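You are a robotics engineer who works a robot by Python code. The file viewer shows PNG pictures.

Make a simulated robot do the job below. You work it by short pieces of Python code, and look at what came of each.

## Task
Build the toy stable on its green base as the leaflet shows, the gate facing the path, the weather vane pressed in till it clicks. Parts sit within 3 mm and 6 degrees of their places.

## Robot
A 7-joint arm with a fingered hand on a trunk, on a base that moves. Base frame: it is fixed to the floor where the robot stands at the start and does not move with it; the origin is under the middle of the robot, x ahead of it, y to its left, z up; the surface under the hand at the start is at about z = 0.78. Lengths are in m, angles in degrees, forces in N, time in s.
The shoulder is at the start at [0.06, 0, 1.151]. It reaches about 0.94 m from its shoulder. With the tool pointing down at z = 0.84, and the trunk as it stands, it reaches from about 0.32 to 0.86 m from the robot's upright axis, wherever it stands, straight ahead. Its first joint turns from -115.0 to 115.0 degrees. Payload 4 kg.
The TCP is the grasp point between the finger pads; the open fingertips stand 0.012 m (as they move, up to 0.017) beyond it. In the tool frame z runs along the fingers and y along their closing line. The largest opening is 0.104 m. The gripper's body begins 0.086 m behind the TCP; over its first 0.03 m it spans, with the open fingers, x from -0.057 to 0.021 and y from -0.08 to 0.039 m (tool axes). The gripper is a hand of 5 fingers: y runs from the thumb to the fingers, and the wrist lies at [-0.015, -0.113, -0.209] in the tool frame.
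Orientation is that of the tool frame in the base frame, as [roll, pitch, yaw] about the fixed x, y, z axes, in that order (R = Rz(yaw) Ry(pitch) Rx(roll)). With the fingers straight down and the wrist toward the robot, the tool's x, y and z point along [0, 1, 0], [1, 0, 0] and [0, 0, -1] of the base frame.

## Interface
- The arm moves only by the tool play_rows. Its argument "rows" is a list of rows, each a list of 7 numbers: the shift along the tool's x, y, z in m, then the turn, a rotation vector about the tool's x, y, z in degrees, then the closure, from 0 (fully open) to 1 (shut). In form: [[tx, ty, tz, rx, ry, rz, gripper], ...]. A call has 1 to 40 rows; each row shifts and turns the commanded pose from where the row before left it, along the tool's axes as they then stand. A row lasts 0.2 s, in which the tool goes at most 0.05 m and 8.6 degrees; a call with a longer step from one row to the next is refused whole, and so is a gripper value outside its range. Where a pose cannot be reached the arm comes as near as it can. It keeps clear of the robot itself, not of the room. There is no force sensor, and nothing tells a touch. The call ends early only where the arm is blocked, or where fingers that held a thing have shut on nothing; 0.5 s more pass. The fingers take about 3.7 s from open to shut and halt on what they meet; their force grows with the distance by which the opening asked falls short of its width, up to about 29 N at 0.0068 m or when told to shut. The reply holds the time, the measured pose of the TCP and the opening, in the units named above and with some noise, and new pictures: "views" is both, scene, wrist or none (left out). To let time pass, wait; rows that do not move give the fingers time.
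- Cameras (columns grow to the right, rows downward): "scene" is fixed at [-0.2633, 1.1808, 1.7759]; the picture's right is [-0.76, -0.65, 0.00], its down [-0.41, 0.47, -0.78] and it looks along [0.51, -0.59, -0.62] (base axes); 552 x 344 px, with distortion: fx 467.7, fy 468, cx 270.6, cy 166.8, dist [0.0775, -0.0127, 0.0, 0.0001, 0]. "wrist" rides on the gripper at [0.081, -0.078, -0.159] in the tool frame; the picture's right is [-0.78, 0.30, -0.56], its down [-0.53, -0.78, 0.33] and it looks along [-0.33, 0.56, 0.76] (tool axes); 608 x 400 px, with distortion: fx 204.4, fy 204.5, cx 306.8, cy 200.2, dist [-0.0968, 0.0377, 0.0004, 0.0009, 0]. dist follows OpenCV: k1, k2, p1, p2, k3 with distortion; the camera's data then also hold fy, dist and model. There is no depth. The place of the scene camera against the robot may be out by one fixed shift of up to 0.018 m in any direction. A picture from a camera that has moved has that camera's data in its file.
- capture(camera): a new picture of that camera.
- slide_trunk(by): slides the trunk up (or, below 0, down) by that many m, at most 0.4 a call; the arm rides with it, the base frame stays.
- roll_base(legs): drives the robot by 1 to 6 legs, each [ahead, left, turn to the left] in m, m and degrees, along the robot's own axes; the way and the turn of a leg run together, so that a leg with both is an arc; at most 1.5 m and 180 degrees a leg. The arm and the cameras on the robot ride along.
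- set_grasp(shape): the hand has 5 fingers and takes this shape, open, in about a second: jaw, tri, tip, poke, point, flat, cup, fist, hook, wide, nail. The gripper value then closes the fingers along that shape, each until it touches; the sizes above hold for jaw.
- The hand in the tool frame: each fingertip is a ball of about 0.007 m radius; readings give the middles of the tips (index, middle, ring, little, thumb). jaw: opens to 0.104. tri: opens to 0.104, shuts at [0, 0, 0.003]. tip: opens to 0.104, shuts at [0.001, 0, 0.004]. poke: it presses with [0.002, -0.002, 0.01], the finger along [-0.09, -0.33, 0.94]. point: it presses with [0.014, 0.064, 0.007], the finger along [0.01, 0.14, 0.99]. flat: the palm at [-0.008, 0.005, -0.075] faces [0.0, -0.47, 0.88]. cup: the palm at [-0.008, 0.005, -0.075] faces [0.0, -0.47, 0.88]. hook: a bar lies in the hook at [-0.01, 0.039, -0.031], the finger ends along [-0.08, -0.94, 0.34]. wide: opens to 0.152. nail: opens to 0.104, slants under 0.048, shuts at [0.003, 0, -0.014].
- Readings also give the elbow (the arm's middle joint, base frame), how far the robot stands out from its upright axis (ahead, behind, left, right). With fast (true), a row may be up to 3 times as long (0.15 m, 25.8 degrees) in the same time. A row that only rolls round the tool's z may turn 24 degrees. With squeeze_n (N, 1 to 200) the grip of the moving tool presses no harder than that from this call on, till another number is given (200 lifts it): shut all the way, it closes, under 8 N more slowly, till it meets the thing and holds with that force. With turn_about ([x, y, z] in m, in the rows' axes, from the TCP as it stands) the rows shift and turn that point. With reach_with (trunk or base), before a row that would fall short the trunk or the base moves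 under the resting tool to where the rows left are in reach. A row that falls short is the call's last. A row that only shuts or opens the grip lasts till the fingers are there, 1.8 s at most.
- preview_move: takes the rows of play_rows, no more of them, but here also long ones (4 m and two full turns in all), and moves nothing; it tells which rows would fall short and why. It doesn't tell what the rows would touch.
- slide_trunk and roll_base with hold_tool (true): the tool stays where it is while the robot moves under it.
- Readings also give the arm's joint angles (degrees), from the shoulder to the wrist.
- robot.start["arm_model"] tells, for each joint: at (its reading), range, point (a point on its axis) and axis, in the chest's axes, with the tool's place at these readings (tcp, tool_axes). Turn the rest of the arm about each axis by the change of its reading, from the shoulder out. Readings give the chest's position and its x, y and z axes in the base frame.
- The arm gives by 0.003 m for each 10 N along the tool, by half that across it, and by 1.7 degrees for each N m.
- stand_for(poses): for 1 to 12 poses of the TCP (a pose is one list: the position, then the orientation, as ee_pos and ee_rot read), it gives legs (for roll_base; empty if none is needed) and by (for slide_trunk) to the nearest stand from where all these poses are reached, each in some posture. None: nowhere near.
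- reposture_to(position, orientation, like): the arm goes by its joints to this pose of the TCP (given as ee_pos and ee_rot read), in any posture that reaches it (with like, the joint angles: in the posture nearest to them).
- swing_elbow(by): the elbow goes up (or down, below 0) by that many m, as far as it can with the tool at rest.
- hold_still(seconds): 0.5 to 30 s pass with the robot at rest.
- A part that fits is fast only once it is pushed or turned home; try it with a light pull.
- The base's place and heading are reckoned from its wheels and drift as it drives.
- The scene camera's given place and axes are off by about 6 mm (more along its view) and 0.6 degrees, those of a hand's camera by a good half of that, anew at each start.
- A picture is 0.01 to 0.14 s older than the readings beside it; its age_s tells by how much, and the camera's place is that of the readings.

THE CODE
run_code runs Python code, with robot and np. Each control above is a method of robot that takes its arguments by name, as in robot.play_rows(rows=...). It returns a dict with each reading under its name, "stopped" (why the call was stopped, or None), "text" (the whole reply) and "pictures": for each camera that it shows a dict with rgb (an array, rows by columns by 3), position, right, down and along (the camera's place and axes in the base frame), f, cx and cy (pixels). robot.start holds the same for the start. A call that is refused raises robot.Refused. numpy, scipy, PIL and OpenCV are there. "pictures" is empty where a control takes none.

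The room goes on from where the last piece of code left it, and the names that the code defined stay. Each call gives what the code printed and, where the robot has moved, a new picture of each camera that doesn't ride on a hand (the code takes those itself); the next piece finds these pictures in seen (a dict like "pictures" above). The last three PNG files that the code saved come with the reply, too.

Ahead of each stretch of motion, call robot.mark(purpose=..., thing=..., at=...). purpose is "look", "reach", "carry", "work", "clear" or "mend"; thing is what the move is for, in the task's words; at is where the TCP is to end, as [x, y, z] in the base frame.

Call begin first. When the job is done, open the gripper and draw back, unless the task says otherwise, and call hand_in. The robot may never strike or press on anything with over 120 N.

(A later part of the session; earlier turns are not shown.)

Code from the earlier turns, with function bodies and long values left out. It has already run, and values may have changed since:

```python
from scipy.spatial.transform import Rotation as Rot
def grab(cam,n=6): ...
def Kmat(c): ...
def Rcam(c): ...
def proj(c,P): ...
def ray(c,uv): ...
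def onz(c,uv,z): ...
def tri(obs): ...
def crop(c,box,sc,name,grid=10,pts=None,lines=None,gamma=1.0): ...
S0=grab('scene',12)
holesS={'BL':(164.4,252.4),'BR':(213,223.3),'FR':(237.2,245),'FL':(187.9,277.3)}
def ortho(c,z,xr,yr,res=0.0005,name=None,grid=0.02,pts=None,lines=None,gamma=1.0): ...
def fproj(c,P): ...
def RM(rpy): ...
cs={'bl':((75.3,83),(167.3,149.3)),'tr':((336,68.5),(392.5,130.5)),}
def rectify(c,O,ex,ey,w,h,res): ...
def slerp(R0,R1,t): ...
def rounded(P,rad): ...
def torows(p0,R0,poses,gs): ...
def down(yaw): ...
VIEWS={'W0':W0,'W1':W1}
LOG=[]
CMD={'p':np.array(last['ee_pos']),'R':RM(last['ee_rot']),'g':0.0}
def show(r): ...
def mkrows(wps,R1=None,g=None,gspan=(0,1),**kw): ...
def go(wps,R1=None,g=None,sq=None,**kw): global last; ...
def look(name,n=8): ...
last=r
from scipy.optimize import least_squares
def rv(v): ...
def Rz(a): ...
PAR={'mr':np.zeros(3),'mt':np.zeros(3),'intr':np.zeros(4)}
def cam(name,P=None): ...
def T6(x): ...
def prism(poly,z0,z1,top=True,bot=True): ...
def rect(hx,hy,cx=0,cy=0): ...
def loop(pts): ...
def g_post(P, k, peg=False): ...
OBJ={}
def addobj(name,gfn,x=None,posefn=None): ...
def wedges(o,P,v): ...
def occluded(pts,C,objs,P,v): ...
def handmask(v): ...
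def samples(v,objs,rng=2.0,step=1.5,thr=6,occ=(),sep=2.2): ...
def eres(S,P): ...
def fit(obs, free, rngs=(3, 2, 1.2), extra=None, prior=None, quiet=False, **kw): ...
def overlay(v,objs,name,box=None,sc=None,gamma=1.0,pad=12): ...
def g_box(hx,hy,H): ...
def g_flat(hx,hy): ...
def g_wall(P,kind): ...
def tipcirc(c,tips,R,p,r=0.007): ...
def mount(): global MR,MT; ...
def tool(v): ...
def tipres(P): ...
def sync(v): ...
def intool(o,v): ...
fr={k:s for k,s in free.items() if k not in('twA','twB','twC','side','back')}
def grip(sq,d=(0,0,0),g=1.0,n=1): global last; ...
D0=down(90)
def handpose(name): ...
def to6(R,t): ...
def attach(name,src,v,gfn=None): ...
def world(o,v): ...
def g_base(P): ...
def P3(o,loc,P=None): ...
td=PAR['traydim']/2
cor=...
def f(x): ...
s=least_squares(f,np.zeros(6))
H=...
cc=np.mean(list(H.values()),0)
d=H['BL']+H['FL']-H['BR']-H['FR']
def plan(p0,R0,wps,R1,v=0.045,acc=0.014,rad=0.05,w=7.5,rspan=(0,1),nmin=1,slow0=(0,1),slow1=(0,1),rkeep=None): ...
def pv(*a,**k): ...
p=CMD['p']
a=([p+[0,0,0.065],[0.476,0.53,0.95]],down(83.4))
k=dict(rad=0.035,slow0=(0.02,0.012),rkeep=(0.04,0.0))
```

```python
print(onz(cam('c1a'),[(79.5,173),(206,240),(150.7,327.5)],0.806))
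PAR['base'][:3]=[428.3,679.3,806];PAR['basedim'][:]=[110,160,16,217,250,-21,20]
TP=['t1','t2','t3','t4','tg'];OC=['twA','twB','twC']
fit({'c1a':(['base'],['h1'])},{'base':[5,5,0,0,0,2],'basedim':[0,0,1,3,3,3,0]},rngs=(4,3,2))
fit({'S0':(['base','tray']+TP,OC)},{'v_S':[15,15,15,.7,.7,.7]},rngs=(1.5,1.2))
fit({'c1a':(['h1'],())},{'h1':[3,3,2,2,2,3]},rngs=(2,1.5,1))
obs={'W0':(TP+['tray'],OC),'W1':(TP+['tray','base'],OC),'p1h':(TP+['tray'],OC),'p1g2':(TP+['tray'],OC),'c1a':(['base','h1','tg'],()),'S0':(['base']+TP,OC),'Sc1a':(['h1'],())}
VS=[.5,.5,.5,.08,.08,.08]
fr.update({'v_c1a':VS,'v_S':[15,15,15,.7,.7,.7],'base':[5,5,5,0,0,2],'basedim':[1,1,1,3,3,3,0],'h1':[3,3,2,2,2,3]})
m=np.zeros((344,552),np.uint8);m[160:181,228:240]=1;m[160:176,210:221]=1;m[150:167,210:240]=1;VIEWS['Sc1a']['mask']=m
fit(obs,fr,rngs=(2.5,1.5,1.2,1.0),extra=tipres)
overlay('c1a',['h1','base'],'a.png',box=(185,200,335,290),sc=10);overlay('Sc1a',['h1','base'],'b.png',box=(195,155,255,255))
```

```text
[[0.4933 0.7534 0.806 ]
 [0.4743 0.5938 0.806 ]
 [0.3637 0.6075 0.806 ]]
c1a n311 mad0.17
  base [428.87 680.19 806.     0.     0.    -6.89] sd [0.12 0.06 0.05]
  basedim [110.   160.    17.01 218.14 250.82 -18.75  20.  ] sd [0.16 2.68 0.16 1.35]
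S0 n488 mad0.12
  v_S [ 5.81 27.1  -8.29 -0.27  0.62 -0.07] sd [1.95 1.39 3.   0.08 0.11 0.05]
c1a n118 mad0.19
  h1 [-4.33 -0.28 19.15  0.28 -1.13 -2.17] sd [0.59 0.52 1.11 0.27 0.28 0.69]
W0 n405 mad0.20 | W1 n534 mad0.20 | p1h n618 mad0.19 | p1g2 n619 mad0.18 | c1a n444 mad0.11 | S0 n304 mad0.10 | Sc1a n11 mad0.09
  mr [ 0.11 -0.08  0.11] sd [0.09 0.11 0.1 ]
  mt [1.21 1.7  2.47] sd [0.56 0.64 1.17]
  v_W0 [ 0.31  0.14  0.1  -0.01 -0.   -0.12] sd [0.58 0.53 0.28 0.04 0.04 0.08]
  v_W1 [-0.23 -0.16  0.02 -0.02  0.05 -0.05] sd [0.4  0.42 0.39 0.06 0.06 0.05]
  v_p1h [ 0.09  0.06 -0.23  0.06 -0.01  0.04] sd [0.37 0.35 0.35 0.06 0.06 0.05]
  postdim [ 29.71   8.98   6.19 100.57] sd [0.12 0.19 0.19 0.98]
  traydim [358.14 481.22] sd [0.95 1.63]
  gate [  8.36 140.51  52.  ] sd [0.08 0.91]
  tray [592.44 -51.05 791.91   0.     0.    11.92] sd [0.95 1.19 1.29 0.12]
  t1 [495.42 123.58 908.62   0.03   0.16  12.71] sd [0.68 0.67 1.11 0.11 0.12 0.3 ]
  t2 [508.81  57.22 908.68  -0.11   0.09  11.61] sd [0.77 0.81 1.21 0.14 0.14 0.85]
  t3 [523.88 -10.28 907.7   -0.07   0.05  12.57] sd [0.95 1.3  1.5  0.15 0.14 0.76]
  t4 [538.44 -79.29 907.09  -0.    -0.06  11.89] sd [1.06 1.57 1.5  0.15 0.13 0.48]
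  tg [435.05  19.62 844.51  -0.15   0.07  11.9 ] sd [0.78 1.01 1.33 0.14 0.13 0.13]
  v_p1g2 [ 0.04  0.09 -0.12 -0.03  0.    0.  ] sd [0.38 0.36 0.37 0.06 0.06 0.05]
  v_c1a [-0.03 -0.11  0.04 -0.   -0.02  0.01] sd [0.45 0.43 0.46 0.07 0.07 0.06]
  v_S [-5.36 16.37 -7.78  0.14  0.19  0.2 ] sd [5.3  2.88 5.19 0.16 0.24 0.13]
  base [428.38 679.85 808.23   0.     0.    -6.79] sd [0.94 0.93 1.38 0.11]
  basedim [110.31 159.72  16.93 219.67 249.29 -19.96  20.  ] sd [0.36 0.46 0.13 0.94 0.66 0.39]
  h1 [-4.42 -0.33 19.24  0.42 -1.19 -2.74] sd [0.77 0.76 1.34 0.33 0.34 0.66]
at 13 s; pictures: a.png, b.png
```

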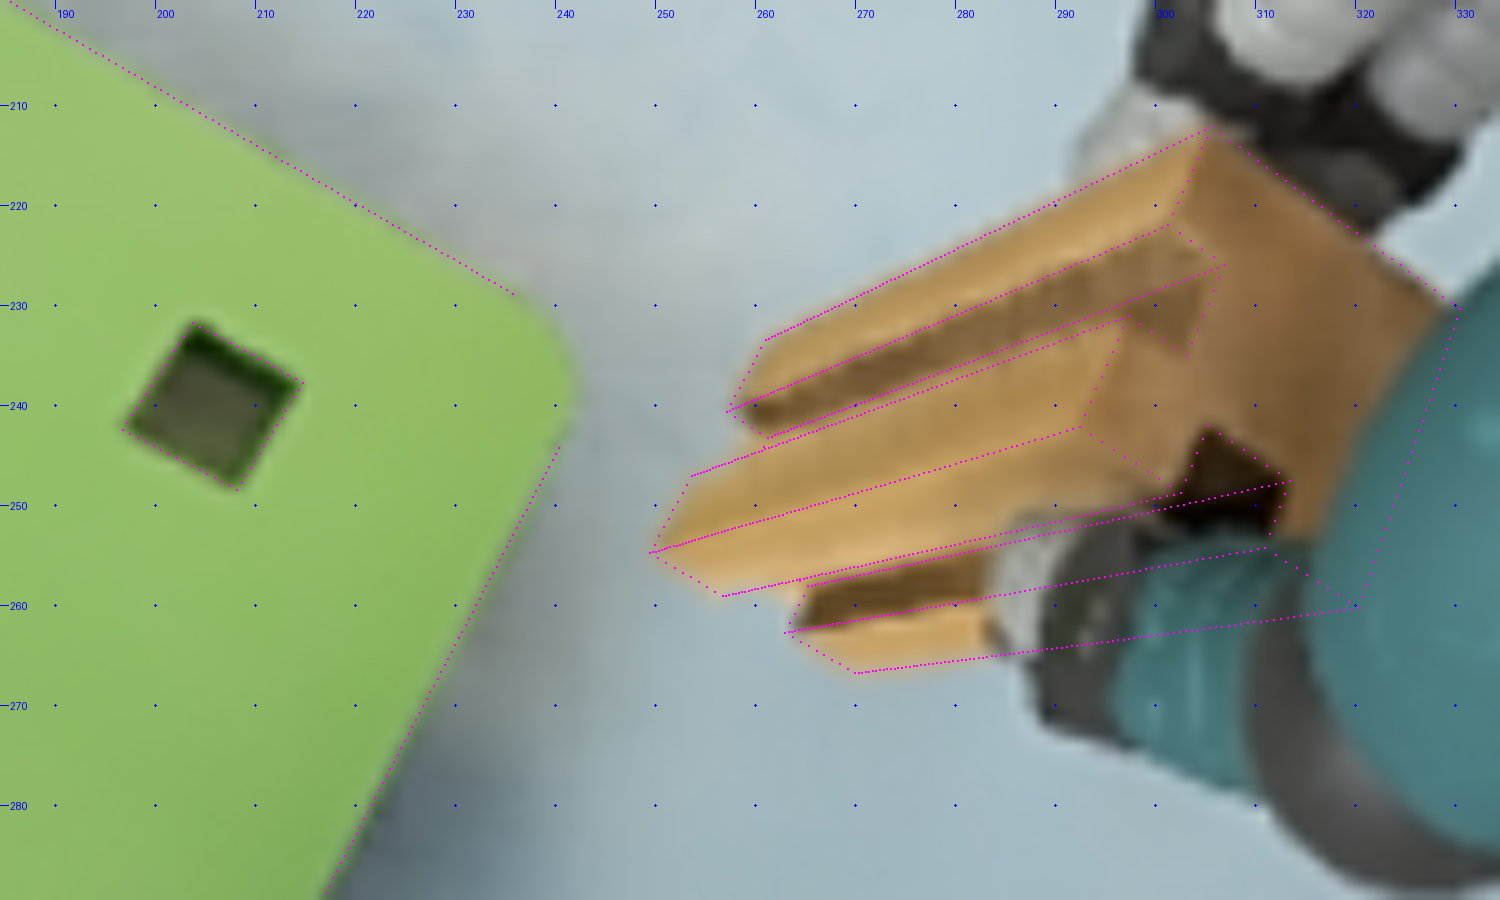

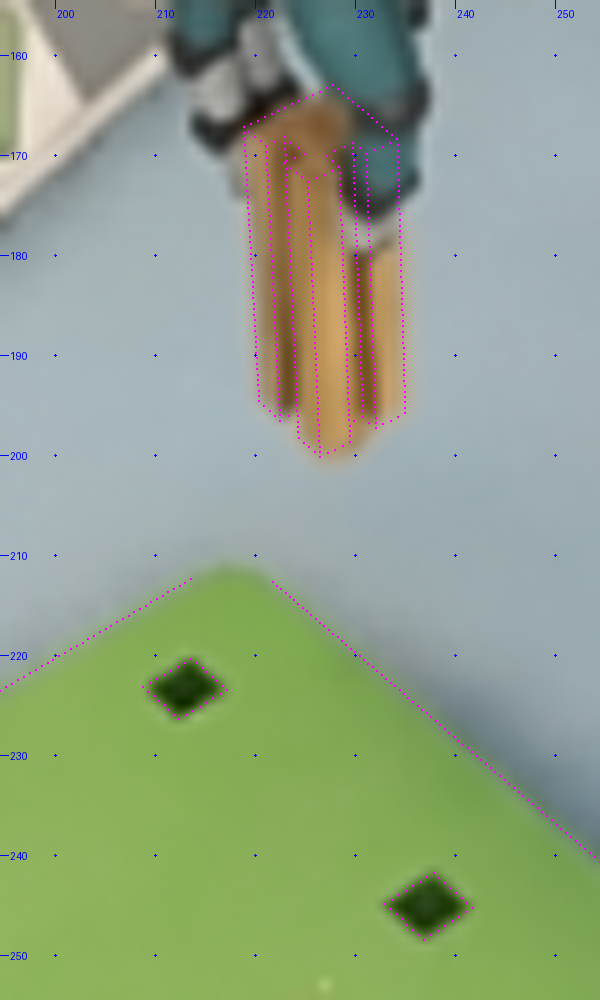

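```python
PAR['basedim'][:]=[110,160,17,219.8,249.7,-20,20];fr['basedim']=[0,0,.5,.3,.3,0,0]
obs.pop('Sc1a')
fit(obs,fr,rngs=(1.2,1.0),extra=tipres,quiet=True);print(PAR['base'],PAR['h1'],PAR['postdim'])
CORN={'BR':(55,-80),'BL':(55,80),'FR':(-55,-80),'FL':(-55,80)}
def toolfor(h,Rw,tw):
    Ro,t=T6(PAR[h]);R=Rw@Ro.T@D0;return R,tw-R@D0.T@t
def posttarget(h,corner,dz):
    return toolfor(h,Rz(PAR['base'][5]),P3('base',(*CORN[corner],PAR['postdim'][3]+dz)))
def rel(h,v,loc,ref='base'):
    Ro,t=OBJ[h][1](PAR,v);Rb,tb=T6(PAR[ref]);return to6(Rb.T@Ro,Rb.T@(t+Ro@np.array(loc)*1e-3-tb)).round(2)
sync('c1a');R,p=posttarget('h1','BR',22);print(p)
go([p+[0,0,0.025],p],R,rad=0.025,v=0.03,acc=0.01)
c=look('c1b');obs['c1b']=(['base','h1'],());fr['v_c1b']=VS
fit(obs,fr,rngs=(1.5,1.2,1.0),extra=tipres,quiet=True)
for k in('mr','mt','base','h1','v_c1a','v_c1b','postdim'):print(k,PAR[k].round(2))
print('peg tip rel base',rel('h1','c1b',(0,0,-114)))
overlay('c1b',['h1','base'],'a.png',box=(215,200,335,290),sc=10);overlay('c1b',['h1','base'],'b.png',box=(0,80,350,400),sc=4)
```

```text
[428.6131 680.2835 808.354    0.       0.      -6.8522] [-4.3559 -0.4    19.2053  0.4572 -1.1843 -2.748 ] [ 29.7327   8.9852   6.1878 100.6617]
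[0.4776 0.5943 0.9117]
t 15.1 pos [0.4788, 0.5928, 0.9097] rot [-178.7, 0.6, 85.7] w 0.0209 stop None err mm [ 1.2 -1.5 -2. ] rot err [-0.13  0.13 -0.2 ]
  q [-68.0, 48.5, -17.9, 92.0, 139.8, -29.3, -84.2] elbow [0.178, 0.4298, 1.3828] chest [0.0317, 0.1887, 1.1524]
mr [ 0.1  -0.02  0.07]
mt [1.47 1.7  2.41]
base [428.69 680.71 808.45   0.     0.    -6.88]
h1 [-4.14 -0.44 18.97  0.53 -0.96 -3.13]
v_c1a [ 0.09  0.19 -0.03  0.05 -0.04 -0.01]
v_c1b [-0.05 -0.41  0.   -0.05  0.02  0.02]
postdim [ 29.74   8.99   6.16 100.63]
peg tip rel base [ 54.79 -80.71   7.57  -0.03   0.34  -0.71]
at 15 s; pictures: scene, a.png, b.png
```

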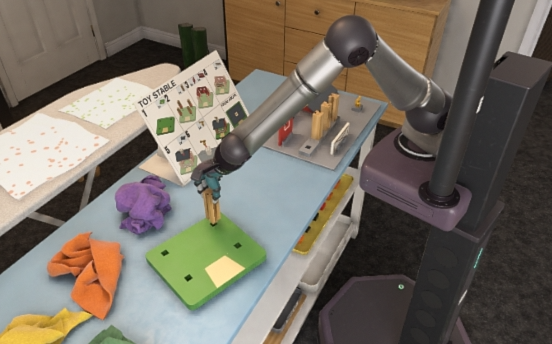

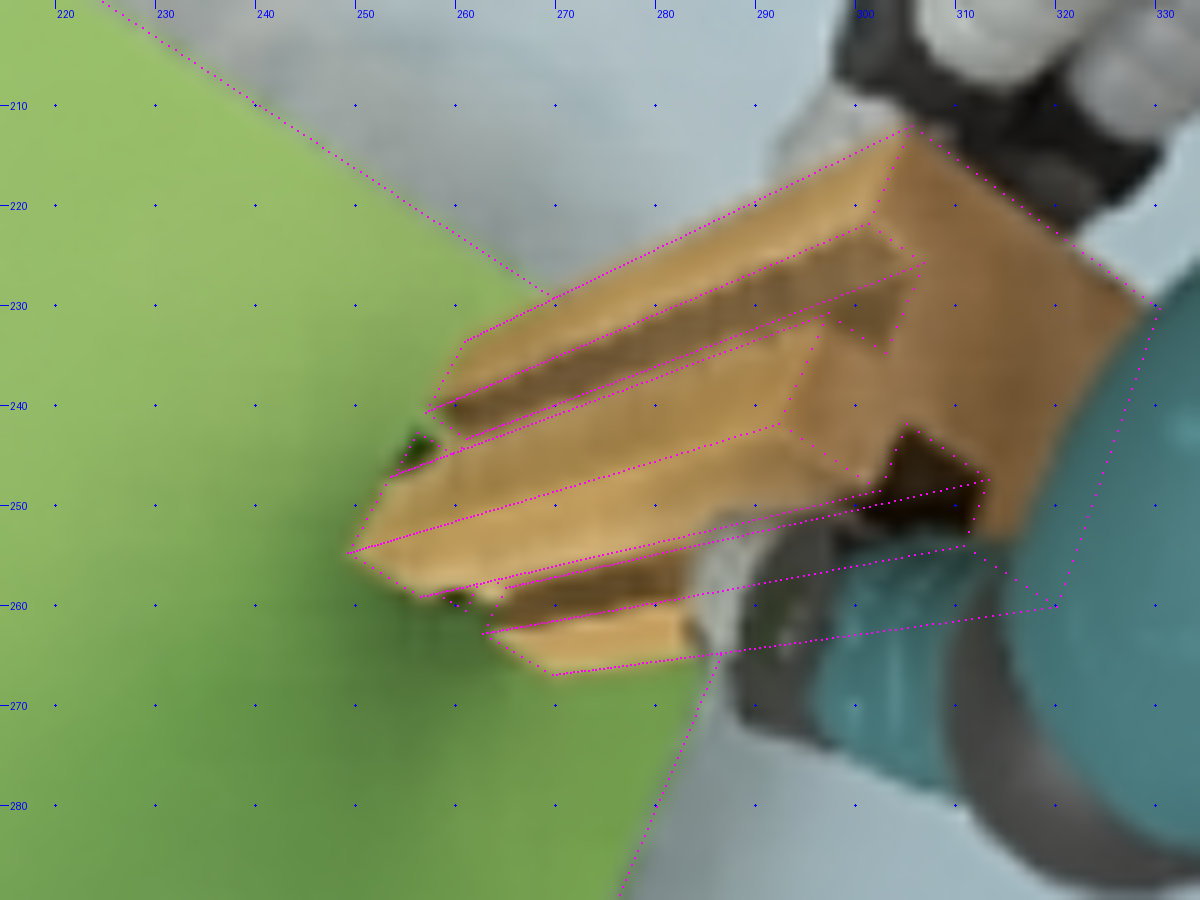

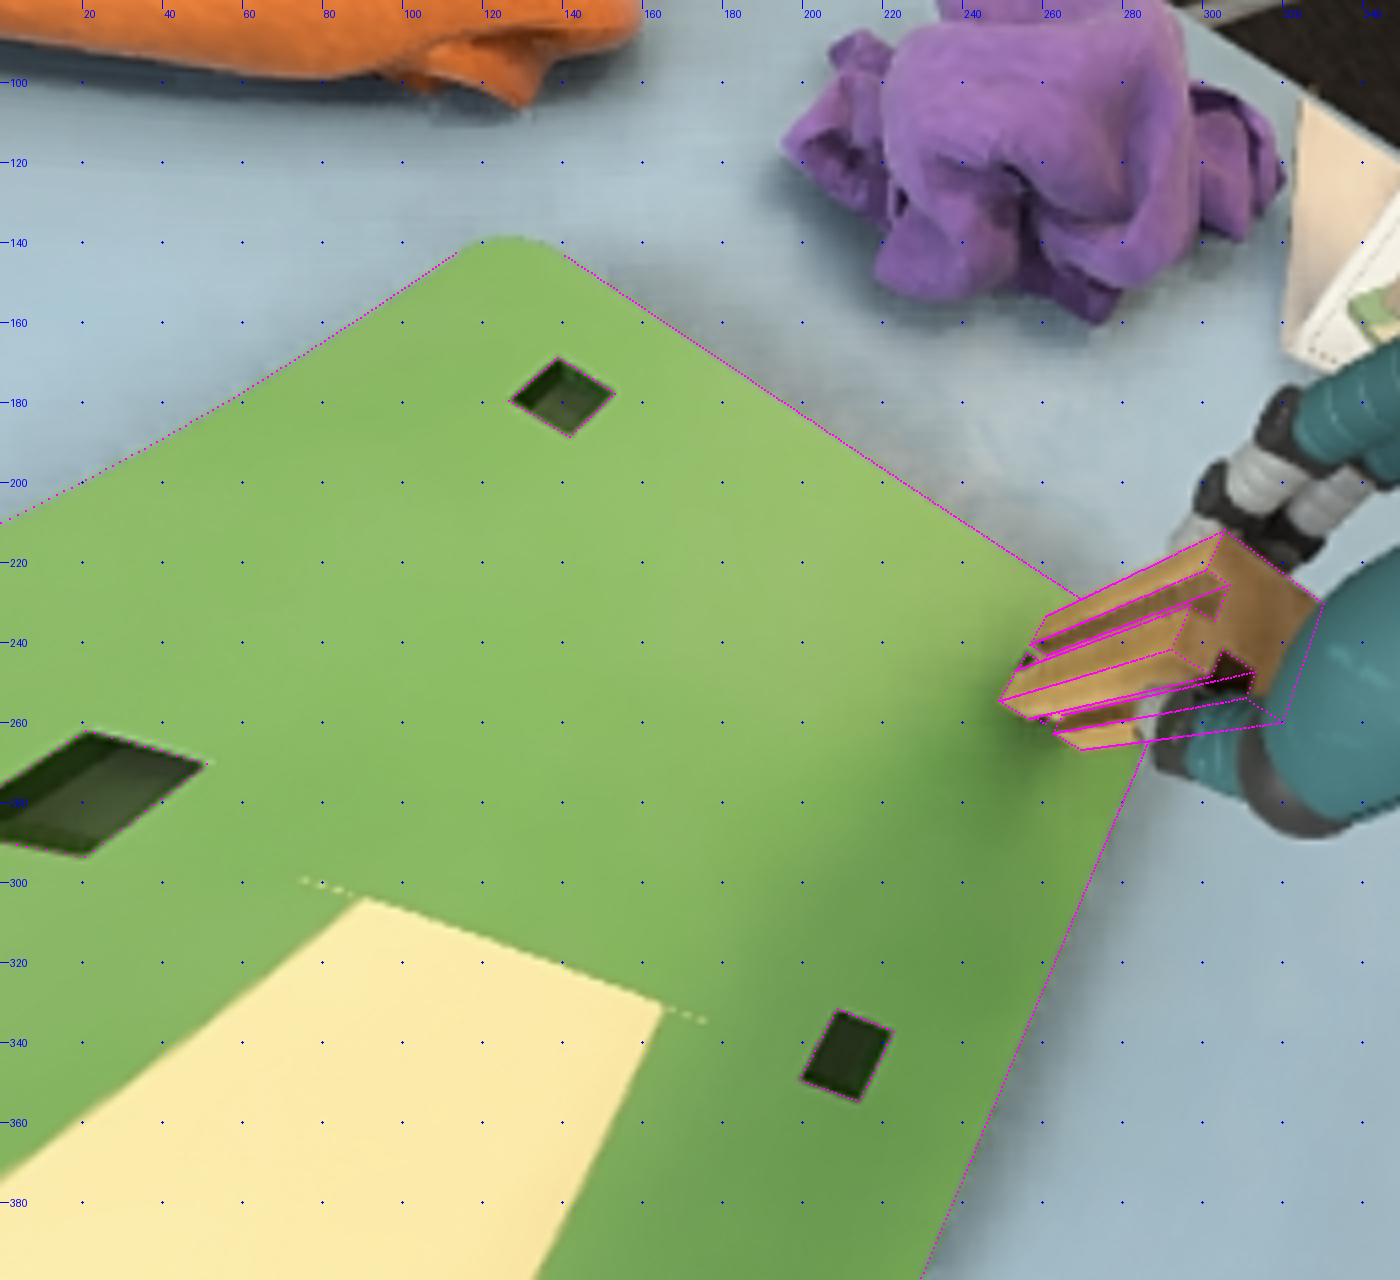

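```python
def toolc(v):
    c=cam(v);c0=cam(v,{k:PAR[k] for k in('mr','mt','intr')});R,p=tool(v);dR=Rcam(c).T@Rcam(c0);return dR@R,c['position']+dR@(p-c0['position'])
def sync(v):
    R,p=toolc(v);CMD.update(p=p,R=R)
sync('c1b');R,p1=posttarget('h1','BR',18);_,p2=posttarget('h1','BR',6)
go([p1,p2],R,rad=0.001,v=0.005,acc=0.004,rspan=(0,0.25))
c=look('c1c');h_before=PAR['h1'].copy()
fit({'c1c':(['base','h1'],())},{'v_c1c':VS,'h1':[2,2,3,2,2,2]},rngs=(2,1.5,1))
print(h_before.round(2));print('peg tip rel base',rel('h1','c1c',(0,0,-114)),rel('h1','c1c',(0,0,-100.6)),'tool err',(toolc('c1c')[1]-CMD['p'])*1000)
overlay('c1c',['h1','base'],'a.png',box=(215,200,335,290),sc=8)
```

```text
t 16.5 pos [0.478, 0.5953, 0.8954] rot [-178.7, 0.6, 86.1] w 0.0209 stop None err mm [ 0.5  0.6 -0.6] rot err [-0.05  0.34 -0.15]
  q [-68.1, 50.5, -18.2, 91.7, 138.9, -27.8, -82.7] elbow [0.1836, 0.4363, 1.3719] chest [0.0317, 0.1887, 1.1524]
c1c n432 mad0.11
  v_c1c [-1.21  0.66  0.63  0.11  0.11  0.05] sd [0.27 0.28 0.13 0.06 0.06 0.03]
  h1 [-4.47 -0.22 19.15  0.34 -1.3  -3.29] sd [0.64 0.58 1.23 0.29 0.29 0.57]
[-4.14 -0.44 18.97  0.53 -0.96 -3.13]
peg tip rel base [ 55.24 -79.87  -7.3   -0.24   0.1   -0.36] [ 55.26 -79.82   6.1   -0.24   0.1   -0.36] tool err [ 0.664   0.2796 -0.1456]
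at 16 s; pictures: scene, a.png
```

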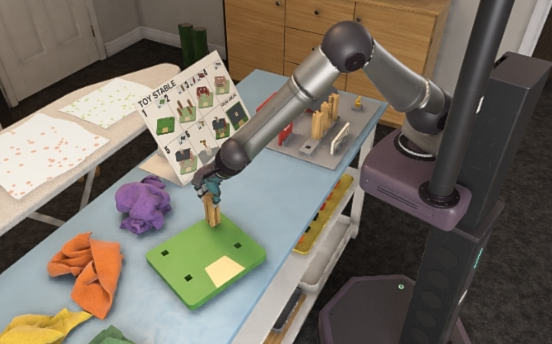

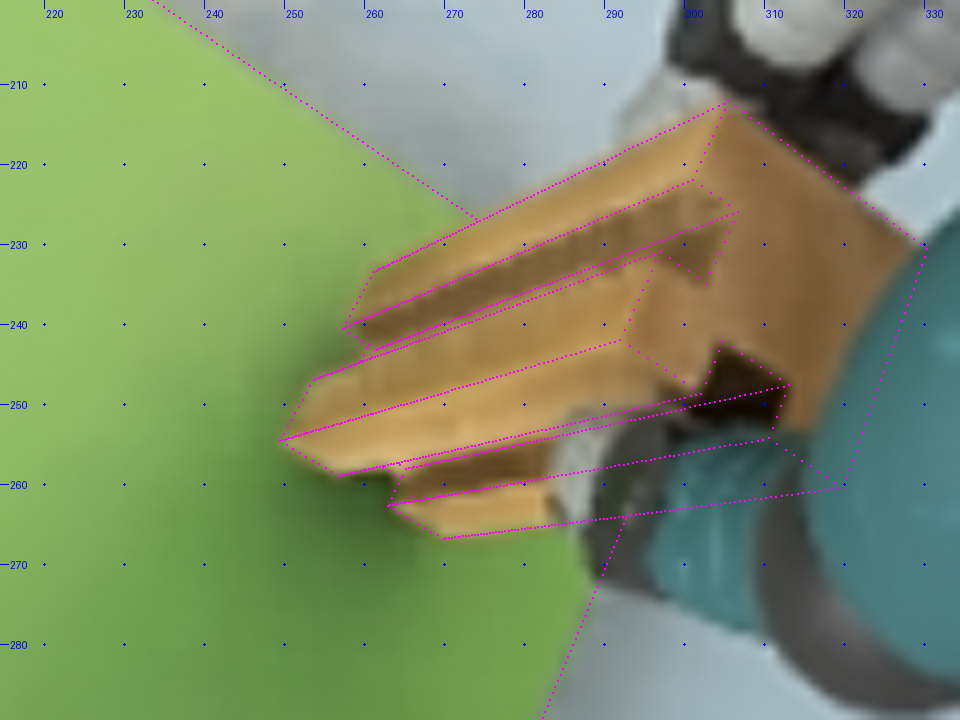

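```python
VS=[.8,.8,.8,.1,.1,.1]
go([CMD['p']+[0,0,-0.008]],v=0.005,acc=0.004)
c=look('c1d')
fit({'c1d':(['base','h1'],())},{'v_c1d':VS,'h1':[2,2,3,2,2,2]},rngs=(2,1.5,1))
print('foot rel base',rel('h1','c1d',(0,0,-100.6)),'tool err',(toolc('c1d')[1]-CMD['p'])*1000)
overlay('c1d',['h1','base'],'a.png',box=(215,200,335,290),sc=8)
```

```text
t 17.4 pos [0.4776, 0.594, 0.8876] rot [-178.6, 0.5, 86.1] w 0.0207 stop None err mm [ 0.1 -0.7 -0.4] rot err [ 0.06  0.43 -0.15]
  q [-69.5, 51.8, -20.1, 91.5, 141.0, -26.5, -83.6] elbow [0.1774, 0.4449, 1.3701] chest [0.0318, 0.1887, 1.1524]
c1d n430 mad0.13
  v_c1d [ 0.5   0.66 -0.28  0.07 -0.01 -0.03] sd [0.33 0.34 0.12 0.07 0.07 0.04]
  h1 [-4.78 -0.18 19.4   0.37 -1.71 -3.53] sd [0.6  0.56 1.21 0.31 0.28 0.56]
foot rel base [ 55.14 -79.67  -0.95  -0.12  -0.31  -0.6 ] tool err [0.1242 0.2729 0.5542]
at 17 s; pictures: scene, a.png
```

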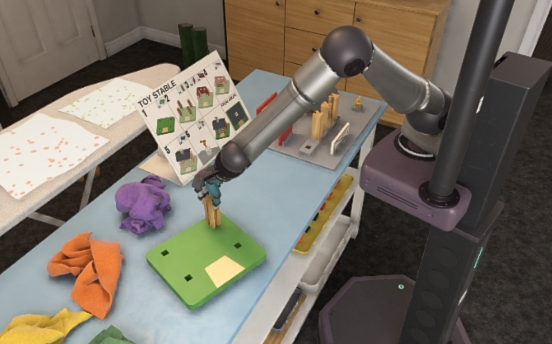

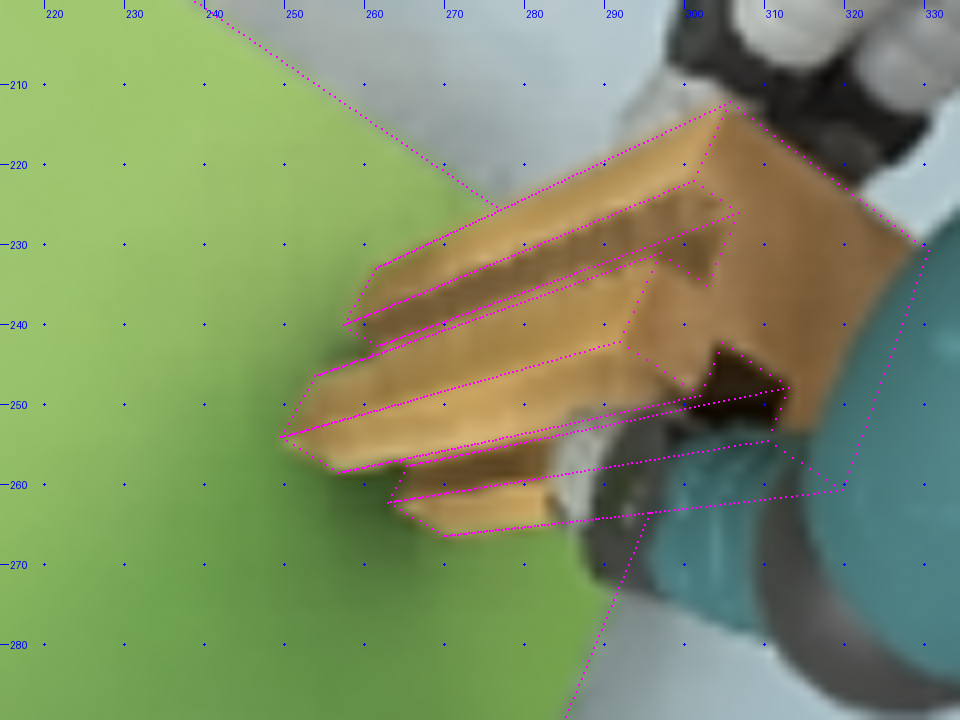

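```python
def release(g):
    global last
    r=robot.play_rows(rows=[[0,0,0,0,0,0,g]]);CMD['g']=g;last=r;LOG.append((dict(CMD),r));show(r);return r
robot.mark(purpose='clear',thing='post in the back right hole',at=list(CMD['p']+[0,0,0.06]))
r=release(0.5)
addobj('pBR',OBJ['t1'][0],[*P3('base',(55,-80,100.6))*1000,0,0,PAR['base'][5]])
c=look('r1');fit({'r1':(['base','pBR'],())},{'v_r1':VS,'pBR':[2,2,2,2,2,2]},rngs=(2,1.5,1));print(rel('pBR','r1',(0,0,-100.6)))
overlay('r1',['pBR','base'],'a.png',box=(215,190,335,300),sc=8)
```

```text
t 19.0 pos [0.4775, 0.5941, 0.8878] rot [-178.6, 0.5, 86.1] w 0.0527 stop None err mm [-0.  -0.6 -0.2] rot err [ 0.06  0.43 -0.15]
  q [-69.4, 51.7, -20.0, 91.5, 141.0, -26.5, -83.6] elbow [0.1774, 0.4449, 1.3701] chest [0.0317, 0.1887, 1.1522]
r1 n467 mad0.11
  v_r1 [ 0.46  0.68 -0.35  0.07 -0.01 -0.01] sd [0.33 0.34 0.12 0.07 0.07 0.04]
  pBR [474.37 594.54 907.46   0.07   0.17  -7.02] sd [0.4  0.44 0.77 0.28 0.24 0.56]
[ 55.36 -79.99  -1.58   0.05   0.18  -0.14]
at 19 s; pictures: scene, a.png
```

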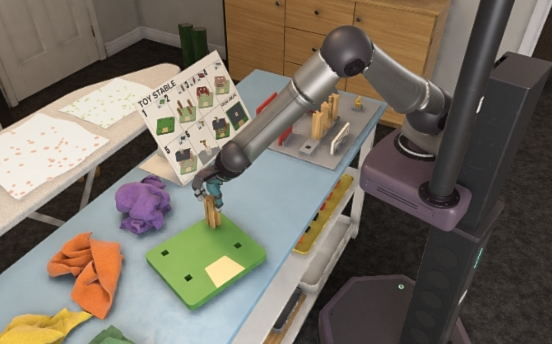

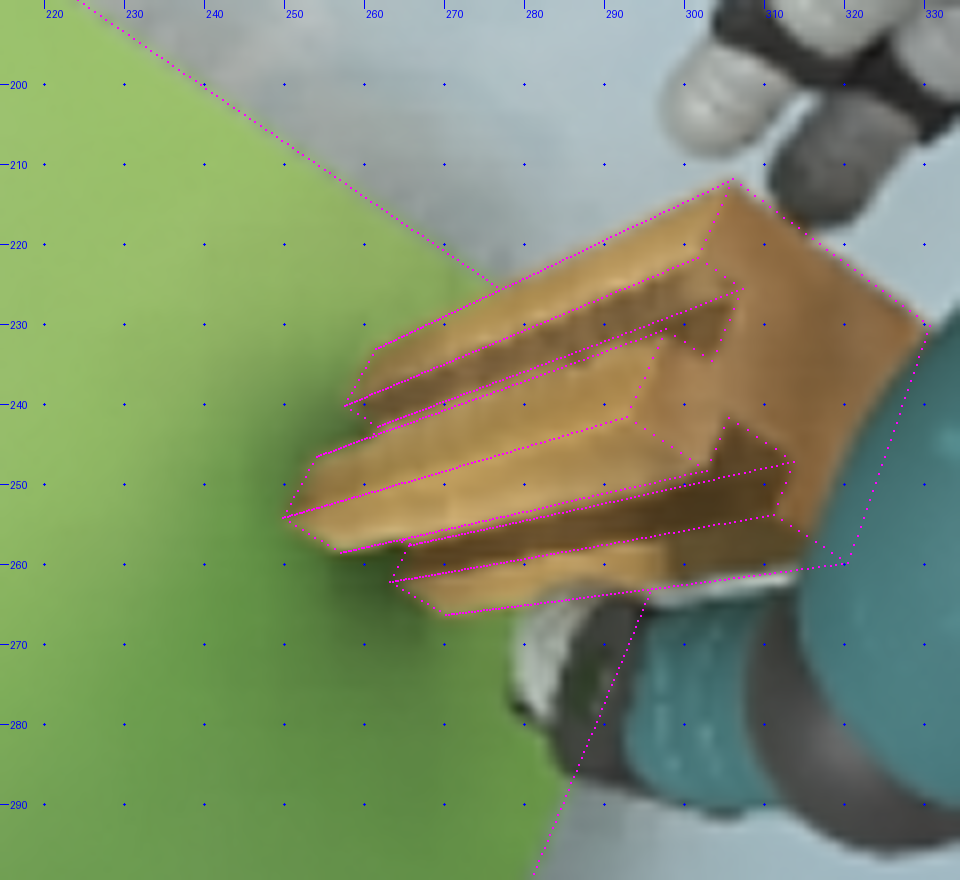

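```python
u=Rz(11.9)[:,0];vv=Rz(11.9)[:,1]
sync('r1');tg_=PAR['t2'][:3]/1000+0.0027*u;tg_[2]=0.889
robot.mark(purpose='reach',thing='second post',at=[float(x) for x in tg_])
a=([CMD['p']+[0,0,0.08],tg_+[0,0,0.085],tg_],down(103.5),0.45);k=dict(rad=0.04,slow1=(0.035,0.015),rkeep=(0.04,0.05))
if pv(*a,**k):
    go(*a,**k);c=look('p2g')
    obs['p2g']=(['t2','t3','t4','tg','tray'],OC);fr['v_p2g']=VS
    for k_ in fr:
        if k_.startswith('v_') and k_ not in('v_S','v_W0'):fr[k_]=VS
    fr['v_W0']=[2,2,.8,.1,.1,.2];fr.pop('h1');obs['c1a']=(['base','tg'],['h1']);obs['c1b']=(['base'],['h1']);obs['r1']=(['base','pBR'],());fr['v_r1']=VS;fr['pBR']=[1,1,2,.1,.1,2]
    fit(obs,fr,rngs=(2,1.2,1.0),extra=tipres)
    def inhand(o,v):
        R,p=toolc(v);Ro,t=OBJ[o][1](PAR,v);return to6(D0@R.T@Ro,D0@R.T@(t-p)).round(2)
    print(inhand('t2','p2g'));overlay('p2g',['t2','t3','t4'],'a.png',box=(170,180,420,340),sc=6)
```

```text
20 rows: every row is in reach

t 23.8 pos [0.5146, 0.0572, 0.8878] rot [179.9, 0.1, 103.9] w 0.0566 stop None err mm [ 3.  -0.6 -1.2] rot err [-0.07 -0.12  0.4 ]
  q [-5.1, 48.0, -40.0, 117.5, 109.8, 48.7, -129.7] elbow [0.3387, 0.2088, 1.3889] chest [0.0323, 0.1874, 1.1526]
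W0 n406 mad0.20 | W1 n527 mad0.19 | p1h n618 mad0.18 | p1g2 n616 mad0.19 | c1a n328 mad0.11 | S0 n321 mad0.10 | c1b n333 mad0.10 | p2g n624 mad0.18 | r1 n465 mad0.11
  mr [0.07 0.01 0.13] sd [0.08 0.09 0.08]
  mt [1.44 1.75 2.28] sd [0.5  0.57 1.08]
  v_W0 [ 0.76  0.16  0.47 -0.02 -0.01 -0.1 ] sd [0.72 0.66 0.58 0.07 0.08 0.08]
  v_W1 [-0.   -0.11  0.29 -0.02  0.04 -0.04] sd [0.54 0.57 0.47 0.06 0.07 0.05]
  v_p1h [ 0.5   0.1  -0.27  0.05 -0.01  0.06] sd [0.47 0.43 0.45 0.06 0.07 0.05]
  postdim [ 29.72   8.97   6.2  101.03] sd [0.11 0.16 0.16 0.7 ]
  traydim [358.5  481.25] sd [0.93 1.58]
  gate [  8.33 140.46  52.  ] sd [0.06 0.72]
  tray [593.12 -50.64 791.55   0.     0.    12.  ] sd [0.94 1.09 1.18 0.1 ]
  t1 [495.87 123.72 908.61   0.12   0.21  12.79] sd [0.67 0.64 1.08 0.11 0.12 0.3 ]
  t2 [509.75  57.29 908.71  -0.06   0.1   12.54] sd [0.74 0.69 1.09 0.11 0.12 0.34]
  t3 [524.99 -11.24 906.46  -0.12   0.08  12.75] sd [0.93 1.21 1.4  0.15 0.14 0.7 ]
  t4 [538.59 -77.88 907.8   -0.    -0.08  11.77] sd [0.99 1.35 1.35 0.14 0.12 0.33]
  tg [435.54  19.79 844.35  -0.26   0.08  11.99] sd [0.76 0.86 1.21 0.14 0.13 0.11]
  v_p1g2 [ 0.43  0.21 -0.15 -0.04 -0.    0.01] sd [0.46 0.44 0.46 0.07 0.07 0.06]
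  v_c1a [-0.06  0.04  0.13  0.04 -0.04 -0.01] sd [0.53 0.52 0.46 0.08 0.08 0.05]
  v_S [-5.3  16.77 -5.93  0.15  0.25  0.24] sd [2.85 2.73 4.72 0.14 0.18 0.11]
  base [428.29 680.56 808.67   0.     0.    -6.81] sd [0.68 0.7  1.07 0.09]
  basedim [110.   160.    16.95 219.65 249.56 -20.    20.  ] sd [0.06 0.18 0.13]
  v_c1b [-0.23 -0.65  0.14 -0.04  0.03  0.03] sd [0.52 0.5  0.45 0.08 0.08 0.06]
  v_p2g [-0.98 -0.07 -0.39 -0.02 -0.02 -0.02] sd [0.5  0.49 0.47 0.06 0.07 0.06]
  v_r1 [ 0.26  0.5  -0.22  0.07 -0.01 -0.  ] sd [0.5  0.48 0.44 0.08 0.08 0.06]
  pBR [474.22 594.38 907.35   0.07   0.18  -6.67] sd [0.6  0.62 1.07 0.09 0.09 0.56]
[-4.75  0.85 20.61  0.17  0.25 -1.28]
at 24 s; pictures: scene, a.png
```

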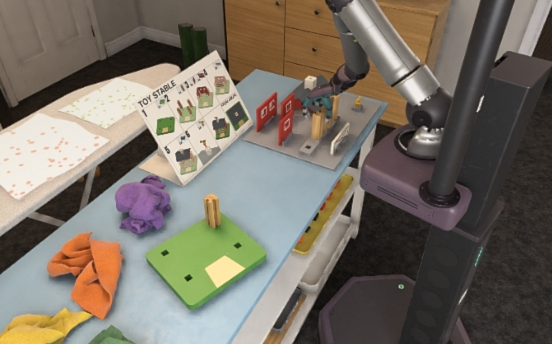

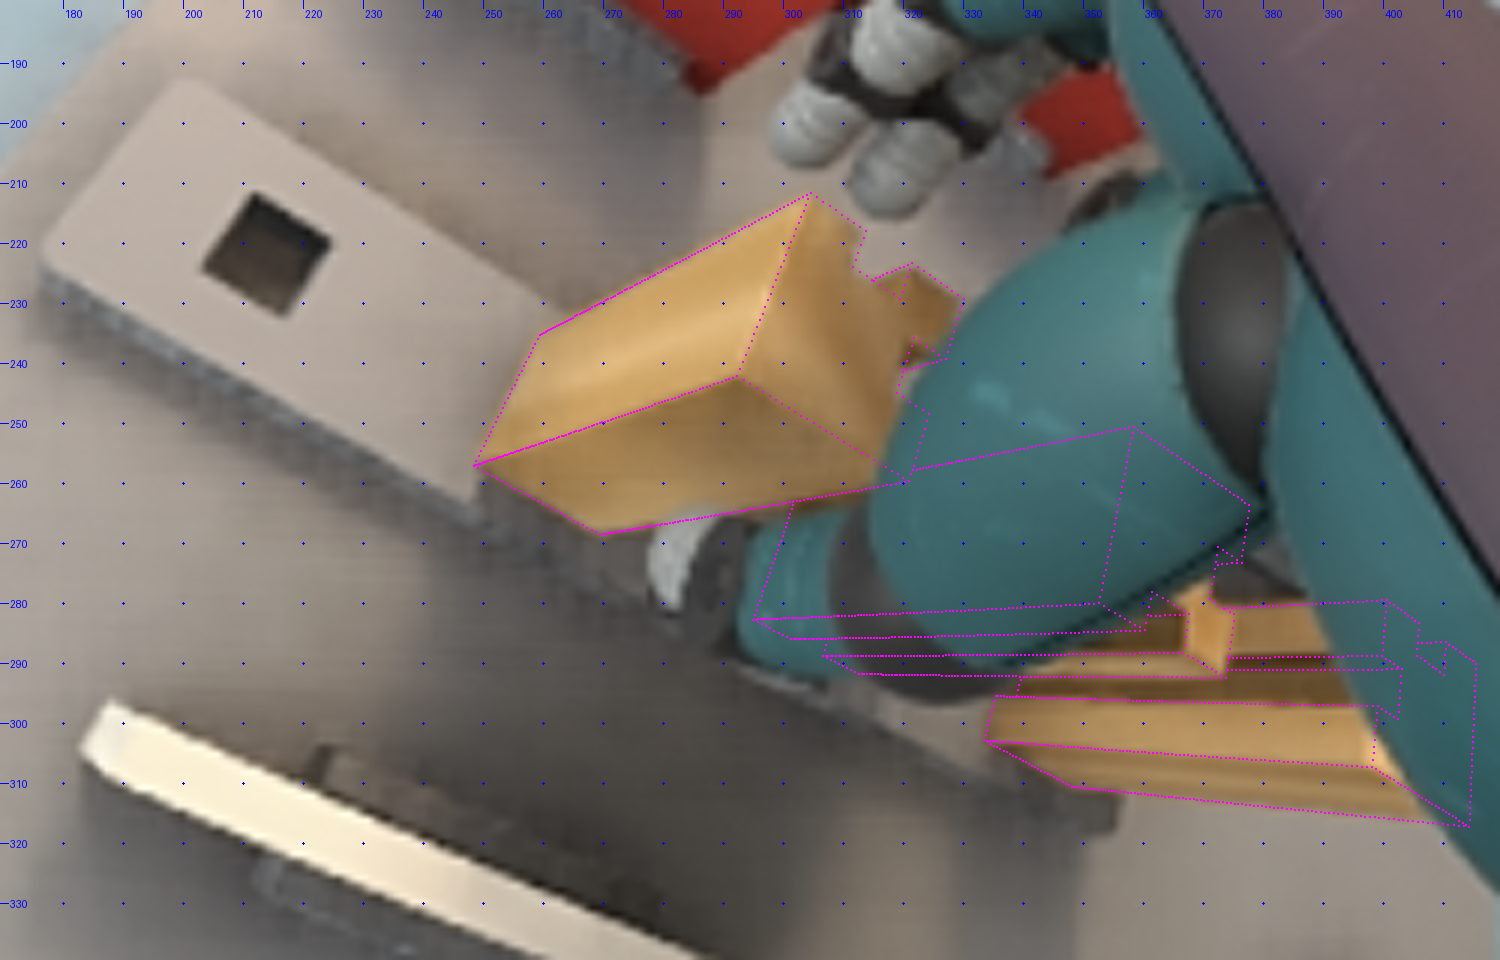

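```python
def grip(sq,d=(0,0,0),rz=0.0,dg=0.05):
    global last
    d=np.array(d,float);rows=([[*map(float,d),0,0,float(rz),min(1,CMD['g']+dg)]] if np.abs(d).max()>0 else [])+[[0,0,0,0,0,0,1.0]]
    r=robot.play_rows(rows=rows,squeeze_n=sq);CMD['p']=CMD['p']+CMD['R']@d;CMD['R']=CMD['R']@Rz(rz);CMD['g']=1.0;last=r;LOG.append((dict(CMD),r));show(r);print('  tips',np.array(r['fingertips'])[[0,1,4]].tolist());return r
sync('p2g');r=grip(14,(0.0008,-0.002,0))
c=look('p2c');attach('h2','t2','p2c')
fit({'p2c':(['h2','t4','tg','tray'],OC+['t3'])},{'v_p2c':VS,'h2':[3,3,1,2,2,3]},rngs=(2.5,1.5,1))
overlay('p2c',['h2'],'b.png',pad=25)
if 0.018<r['width']<0.033:
    sync('p2c');R,p=posttarget('h2','FL',26)
    robot.mark(purpose='carry',thing='post to the front left hole of the green base',at=[float(x) for x in p-[0,0,0.026]])
    a=([CMD['p']+[0,0,0.075],[0.40,0.45,0.965],[p[0],p[1],0.96],p],R);k=dict(rad=[0.04,0.15,0.035],slow0=(0.02,0.012),slow1=(0.015,0.012),rkeep=(0.04,0.03))
    if pv(*a,**k):
        go(*a,**k);c=look('c2b')
        fit({'c2b':(['base','h2','pBR'],())},{'v_c2b':VS,'h2':[2,2,.7,2,2,3]},rngs=(3,2,1.5,1))
        print('peg tip rel base',rel('h2','c2b',(0,0,-114)))
        overlay('c2b',['h2','base','pBR'],'a.png',box=(170,130,440,400),sc=5)
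```

```text
t 26.2 pos [0.5127, 0.0553, 0.8893] rot [179.9, 0.1, 103.9] w 0.0245 stop None err mm [ 0.2 -2.5  1.2] rot err [0.1  0.06 0.08]
  q [-5.0, 47.8, -40.1, 117.9, 109.9, 48.8, -130.0] elbow [0.3394, 0.2071, 1.3856] chest [0.0322, 0.1874, 1.1526]
  tips [[0.0092, 0.0187, 0.0034], [-0.0088, 0.0186, 0.0046], [-0.0003, -0.0208, 0.0036]]
p2c n600 mad0.13
  v_p2c [ 0.72 -0.28 -0.83 -0.02 -0.05  0.02] sd [0.21 0.26 0.27 0.05 0.05 0.03]
  h2 [-0.8  -0.35 19.55  0.17  1.13  1.03] sd [0.41 0.39 0.86 0.19 0.18 0.41]
23 rows: every row is in reach

t 31.3 pos [0.3869, 0.768, 0.9173] rot [178.6, 0.0, 82.2] w 0.0242 stop None err mm [2.5 1.4 1.1] rot err [ 0.13 -0.29  0.04]
  q [-75.8, 62.2, -5.5, 60.5, 139.3, -57.9, -76.1] elbow [0.1532, 0.4853, 1.3145] chest [0.0314, 0.1898, 1.1517]
c2b n365 mad0.18
  v_c2b [ 0.61 -0.4   1.46 -0.09 -0.11  0.  ] sd [0.42 0.34 0.4  0.07 0.08 0.06]
  h2 [-1.34  0.32 19.61 -0.39  0.85  0.22] sd [0.33 0.36 0.65 0.22 0.19 0.47]
peg tip rel base [-53.14  80.98  13.98  -0.41  -0.63  -0.76]
at 31 s; pictures: scene, b.png, a.png
```

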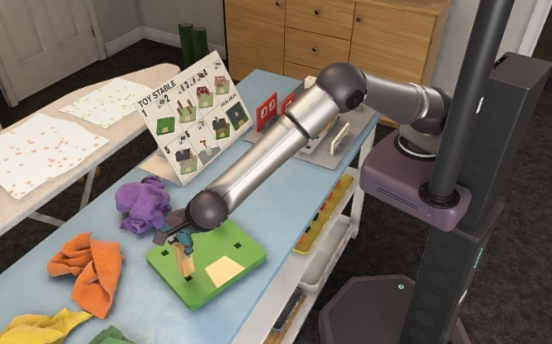

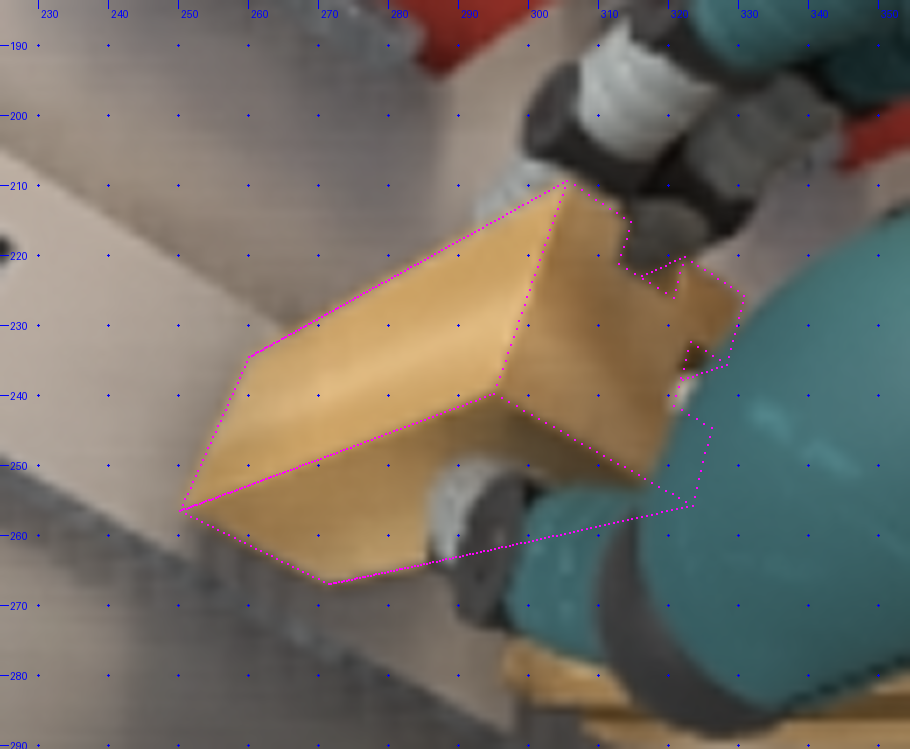

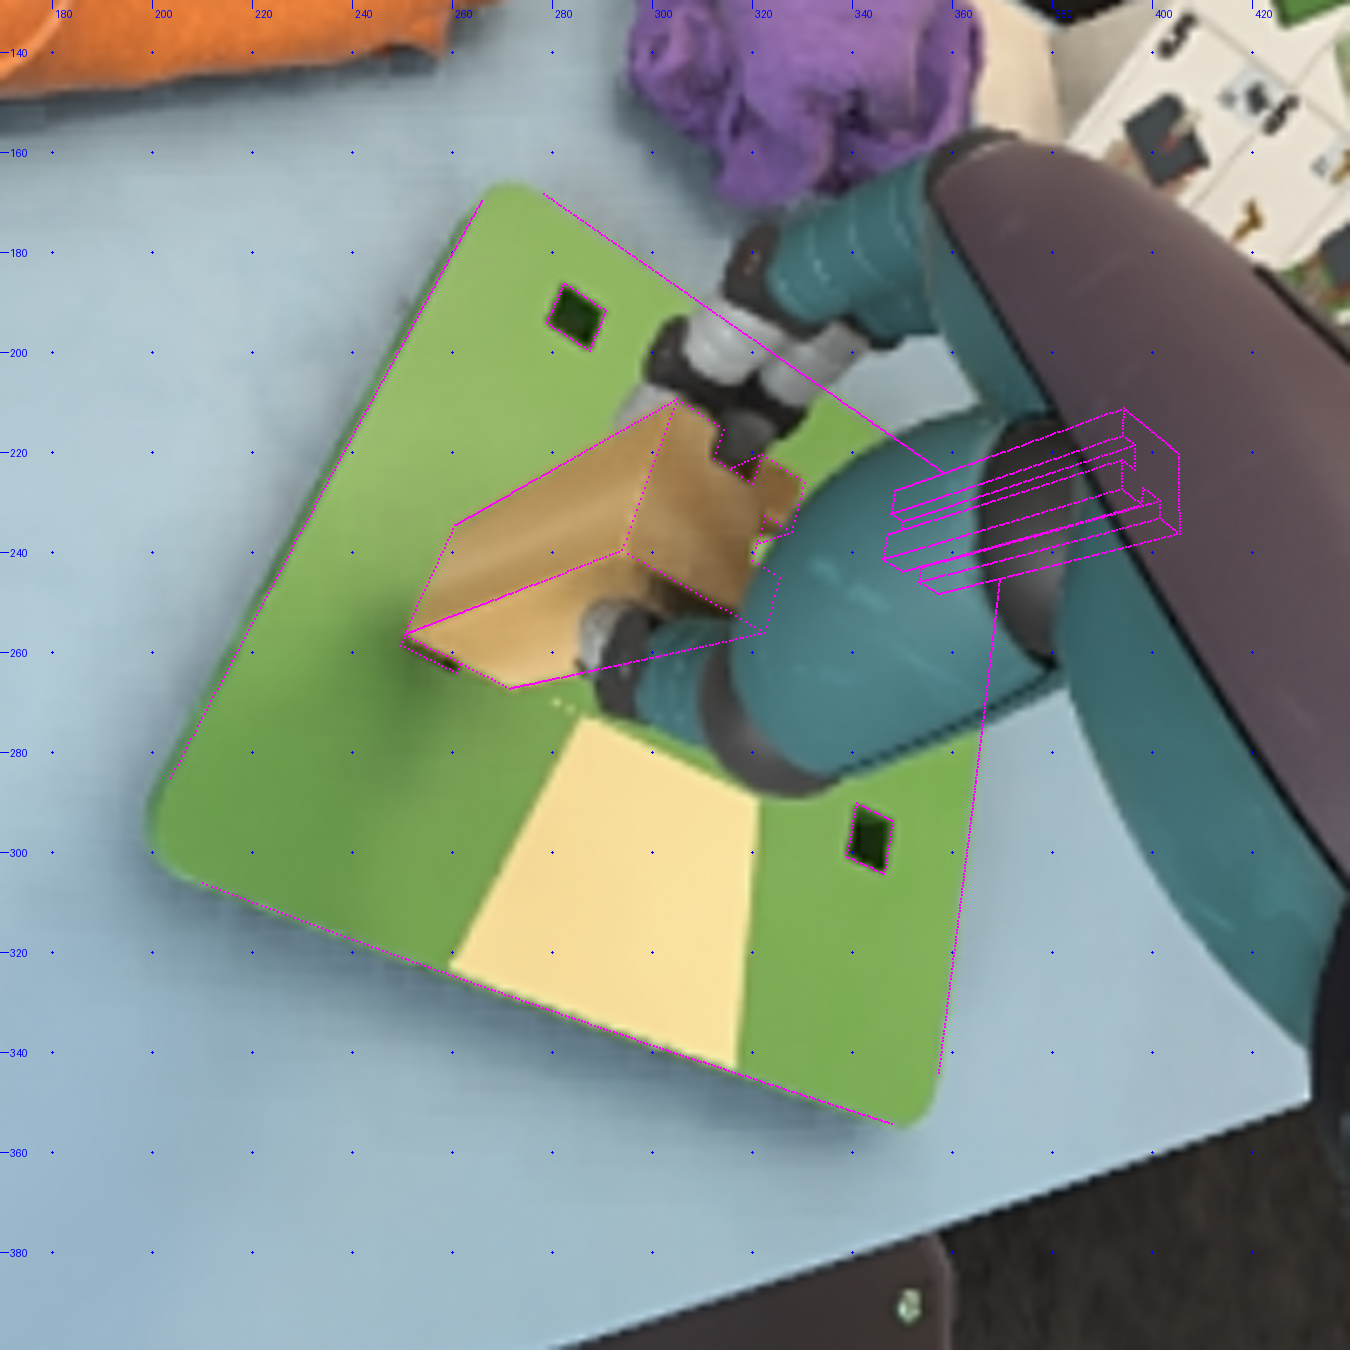

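```python
def g_base(P):
    a,b,h,A,B,oa,T=P['basedim'];E=[]
    for sx in(1,-1):
        for sy in(1,-1):E+=loop([(*p,0) for p in rect(h/2,h/2,sx*a/2,sy*b/2)])
    r=17
    for z in(0,-T):
      for s in(1,-1):
        E.append([(oa+s*A/2,-B/2+r,z),(oa+s*A/2,B/2-r,z)]);E.append([(oa-A/2+r,s*B/2,z),(oa+A/2-r,s*B/2,z)])
    x0,w0,w1=P['pathdim']
    E+=[[(x0,-w0,.2),(x0,w0,.2)],[(x0,w0,.2),(-130,w1,.2)],[(x0,-w0,.2),(-130,-w1,.2)]]
    return np.array(E,float)*1e-3,np.array([[[oa-A/2,-B/2+8,-T],[oa+A/2,B/2-8,0]],[[oa-A/2+8,-B/2,-T],[oa+A/2-8,B/2,0]]])*1e-3
PAR['pathdim']=np.array([-59,33,45.]);addobj('base',g_base)
fr['pathdim']=[2,2,2];fr['basedim']=[0,0,.5,.5,.5,0,3];fr['v_c2b']=VS;obs['c2b']=(['base'],['h2'])
fit(obs,fr,rngs=(2.5,1.5,1.2,1.0),extra=tipres,quiet=True)
for k in('mr','mt','base','basedim','pathdim','v_c2b'):print(k,PAR[k].round(2))
fit({'c2b':(['base','h2','pBR'],())},{'v_c2b':VS,'h2':[2,2,.7,2,2,3]},rngs=(1.5,1))
print('peg tip rel base',rel('h2','c2b',(0,0,-114)))
sync('c2b');R,p1=posttarget('h2','FL',18)
go([p1],R,v=0.008,acc=0.005)
c=look('c2c');fit({'c2c':(['base','h2','pBR'],())},{'v_c2c':VS,'h2':[2,2,.7,2,2,3]},rngs=(2.5,1.5,1))
print('peg tip rel base',rel('h2','c2c',(0,0,-114)))
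overlay('c2c',['h2','base','pBR'],'a.png',box=(190,160,370,360),sc=6)
```

```text
mr [ 0.01 -0.06  0.18]
mt [1.21 1.89 2.22]
base [428.03 680.44 808.31   0.     0.    -6.73]
basedim [110.   160.    16.94 219.7  249.53 -20.    21.62]
pathdim [-58.94  32.87  45.6 ]
v_c2b [ 0.54 -0.44  0.78 -0.09 -0.1  -0.03]
c2b n319 mad0.12
  v_c2b [ 0.53 -0.44  0.77 -0.09 -0.1  -0.03] sd [0.45 0.32 0.37 0.07 0.07 0.06]
  h2 [-1.37  0.41 19.71 -0.41  0.85  0.27] sd [0.33 0.36 0.65 0.22 0.17 0.46]
peg tip rel base [-53.    81.17  13.71  -0.43  -0.62  -0.82]
t 32.4 pos [0.3843, 0.7656, 0.9066] rot [179.1, -0.3, 82.8] w 0.0237 stop None err mm [-0.1 -0.3 -0.6] rot err [-0.12 -0.04 -0.21]
  q [-75.7, 62.4, -5.3, 61.8, 138.8, -56.1, -75.2] elbow [0.1563, 0.4852, 1.3146] chest [0.0313, 0.1898, 1.1517]
c2c n308 mad0.13
  v_c2c [-0.41 -0.04 -0.14  0.   -0.05 -0.1 ] sd [0.48 0.31 0.37 0.07 0.07 0.07]
  h2 [-1.43  0.53 19.78 -0.54  0.76  0.07] sd [0.33 0.37 0.66 0.2  0.16 0.47]
peg tip rel base [-54.77  78.96   3.62  -0.28  -0.21  -0.49]
at 32 s; pictures: scene, a.png
```

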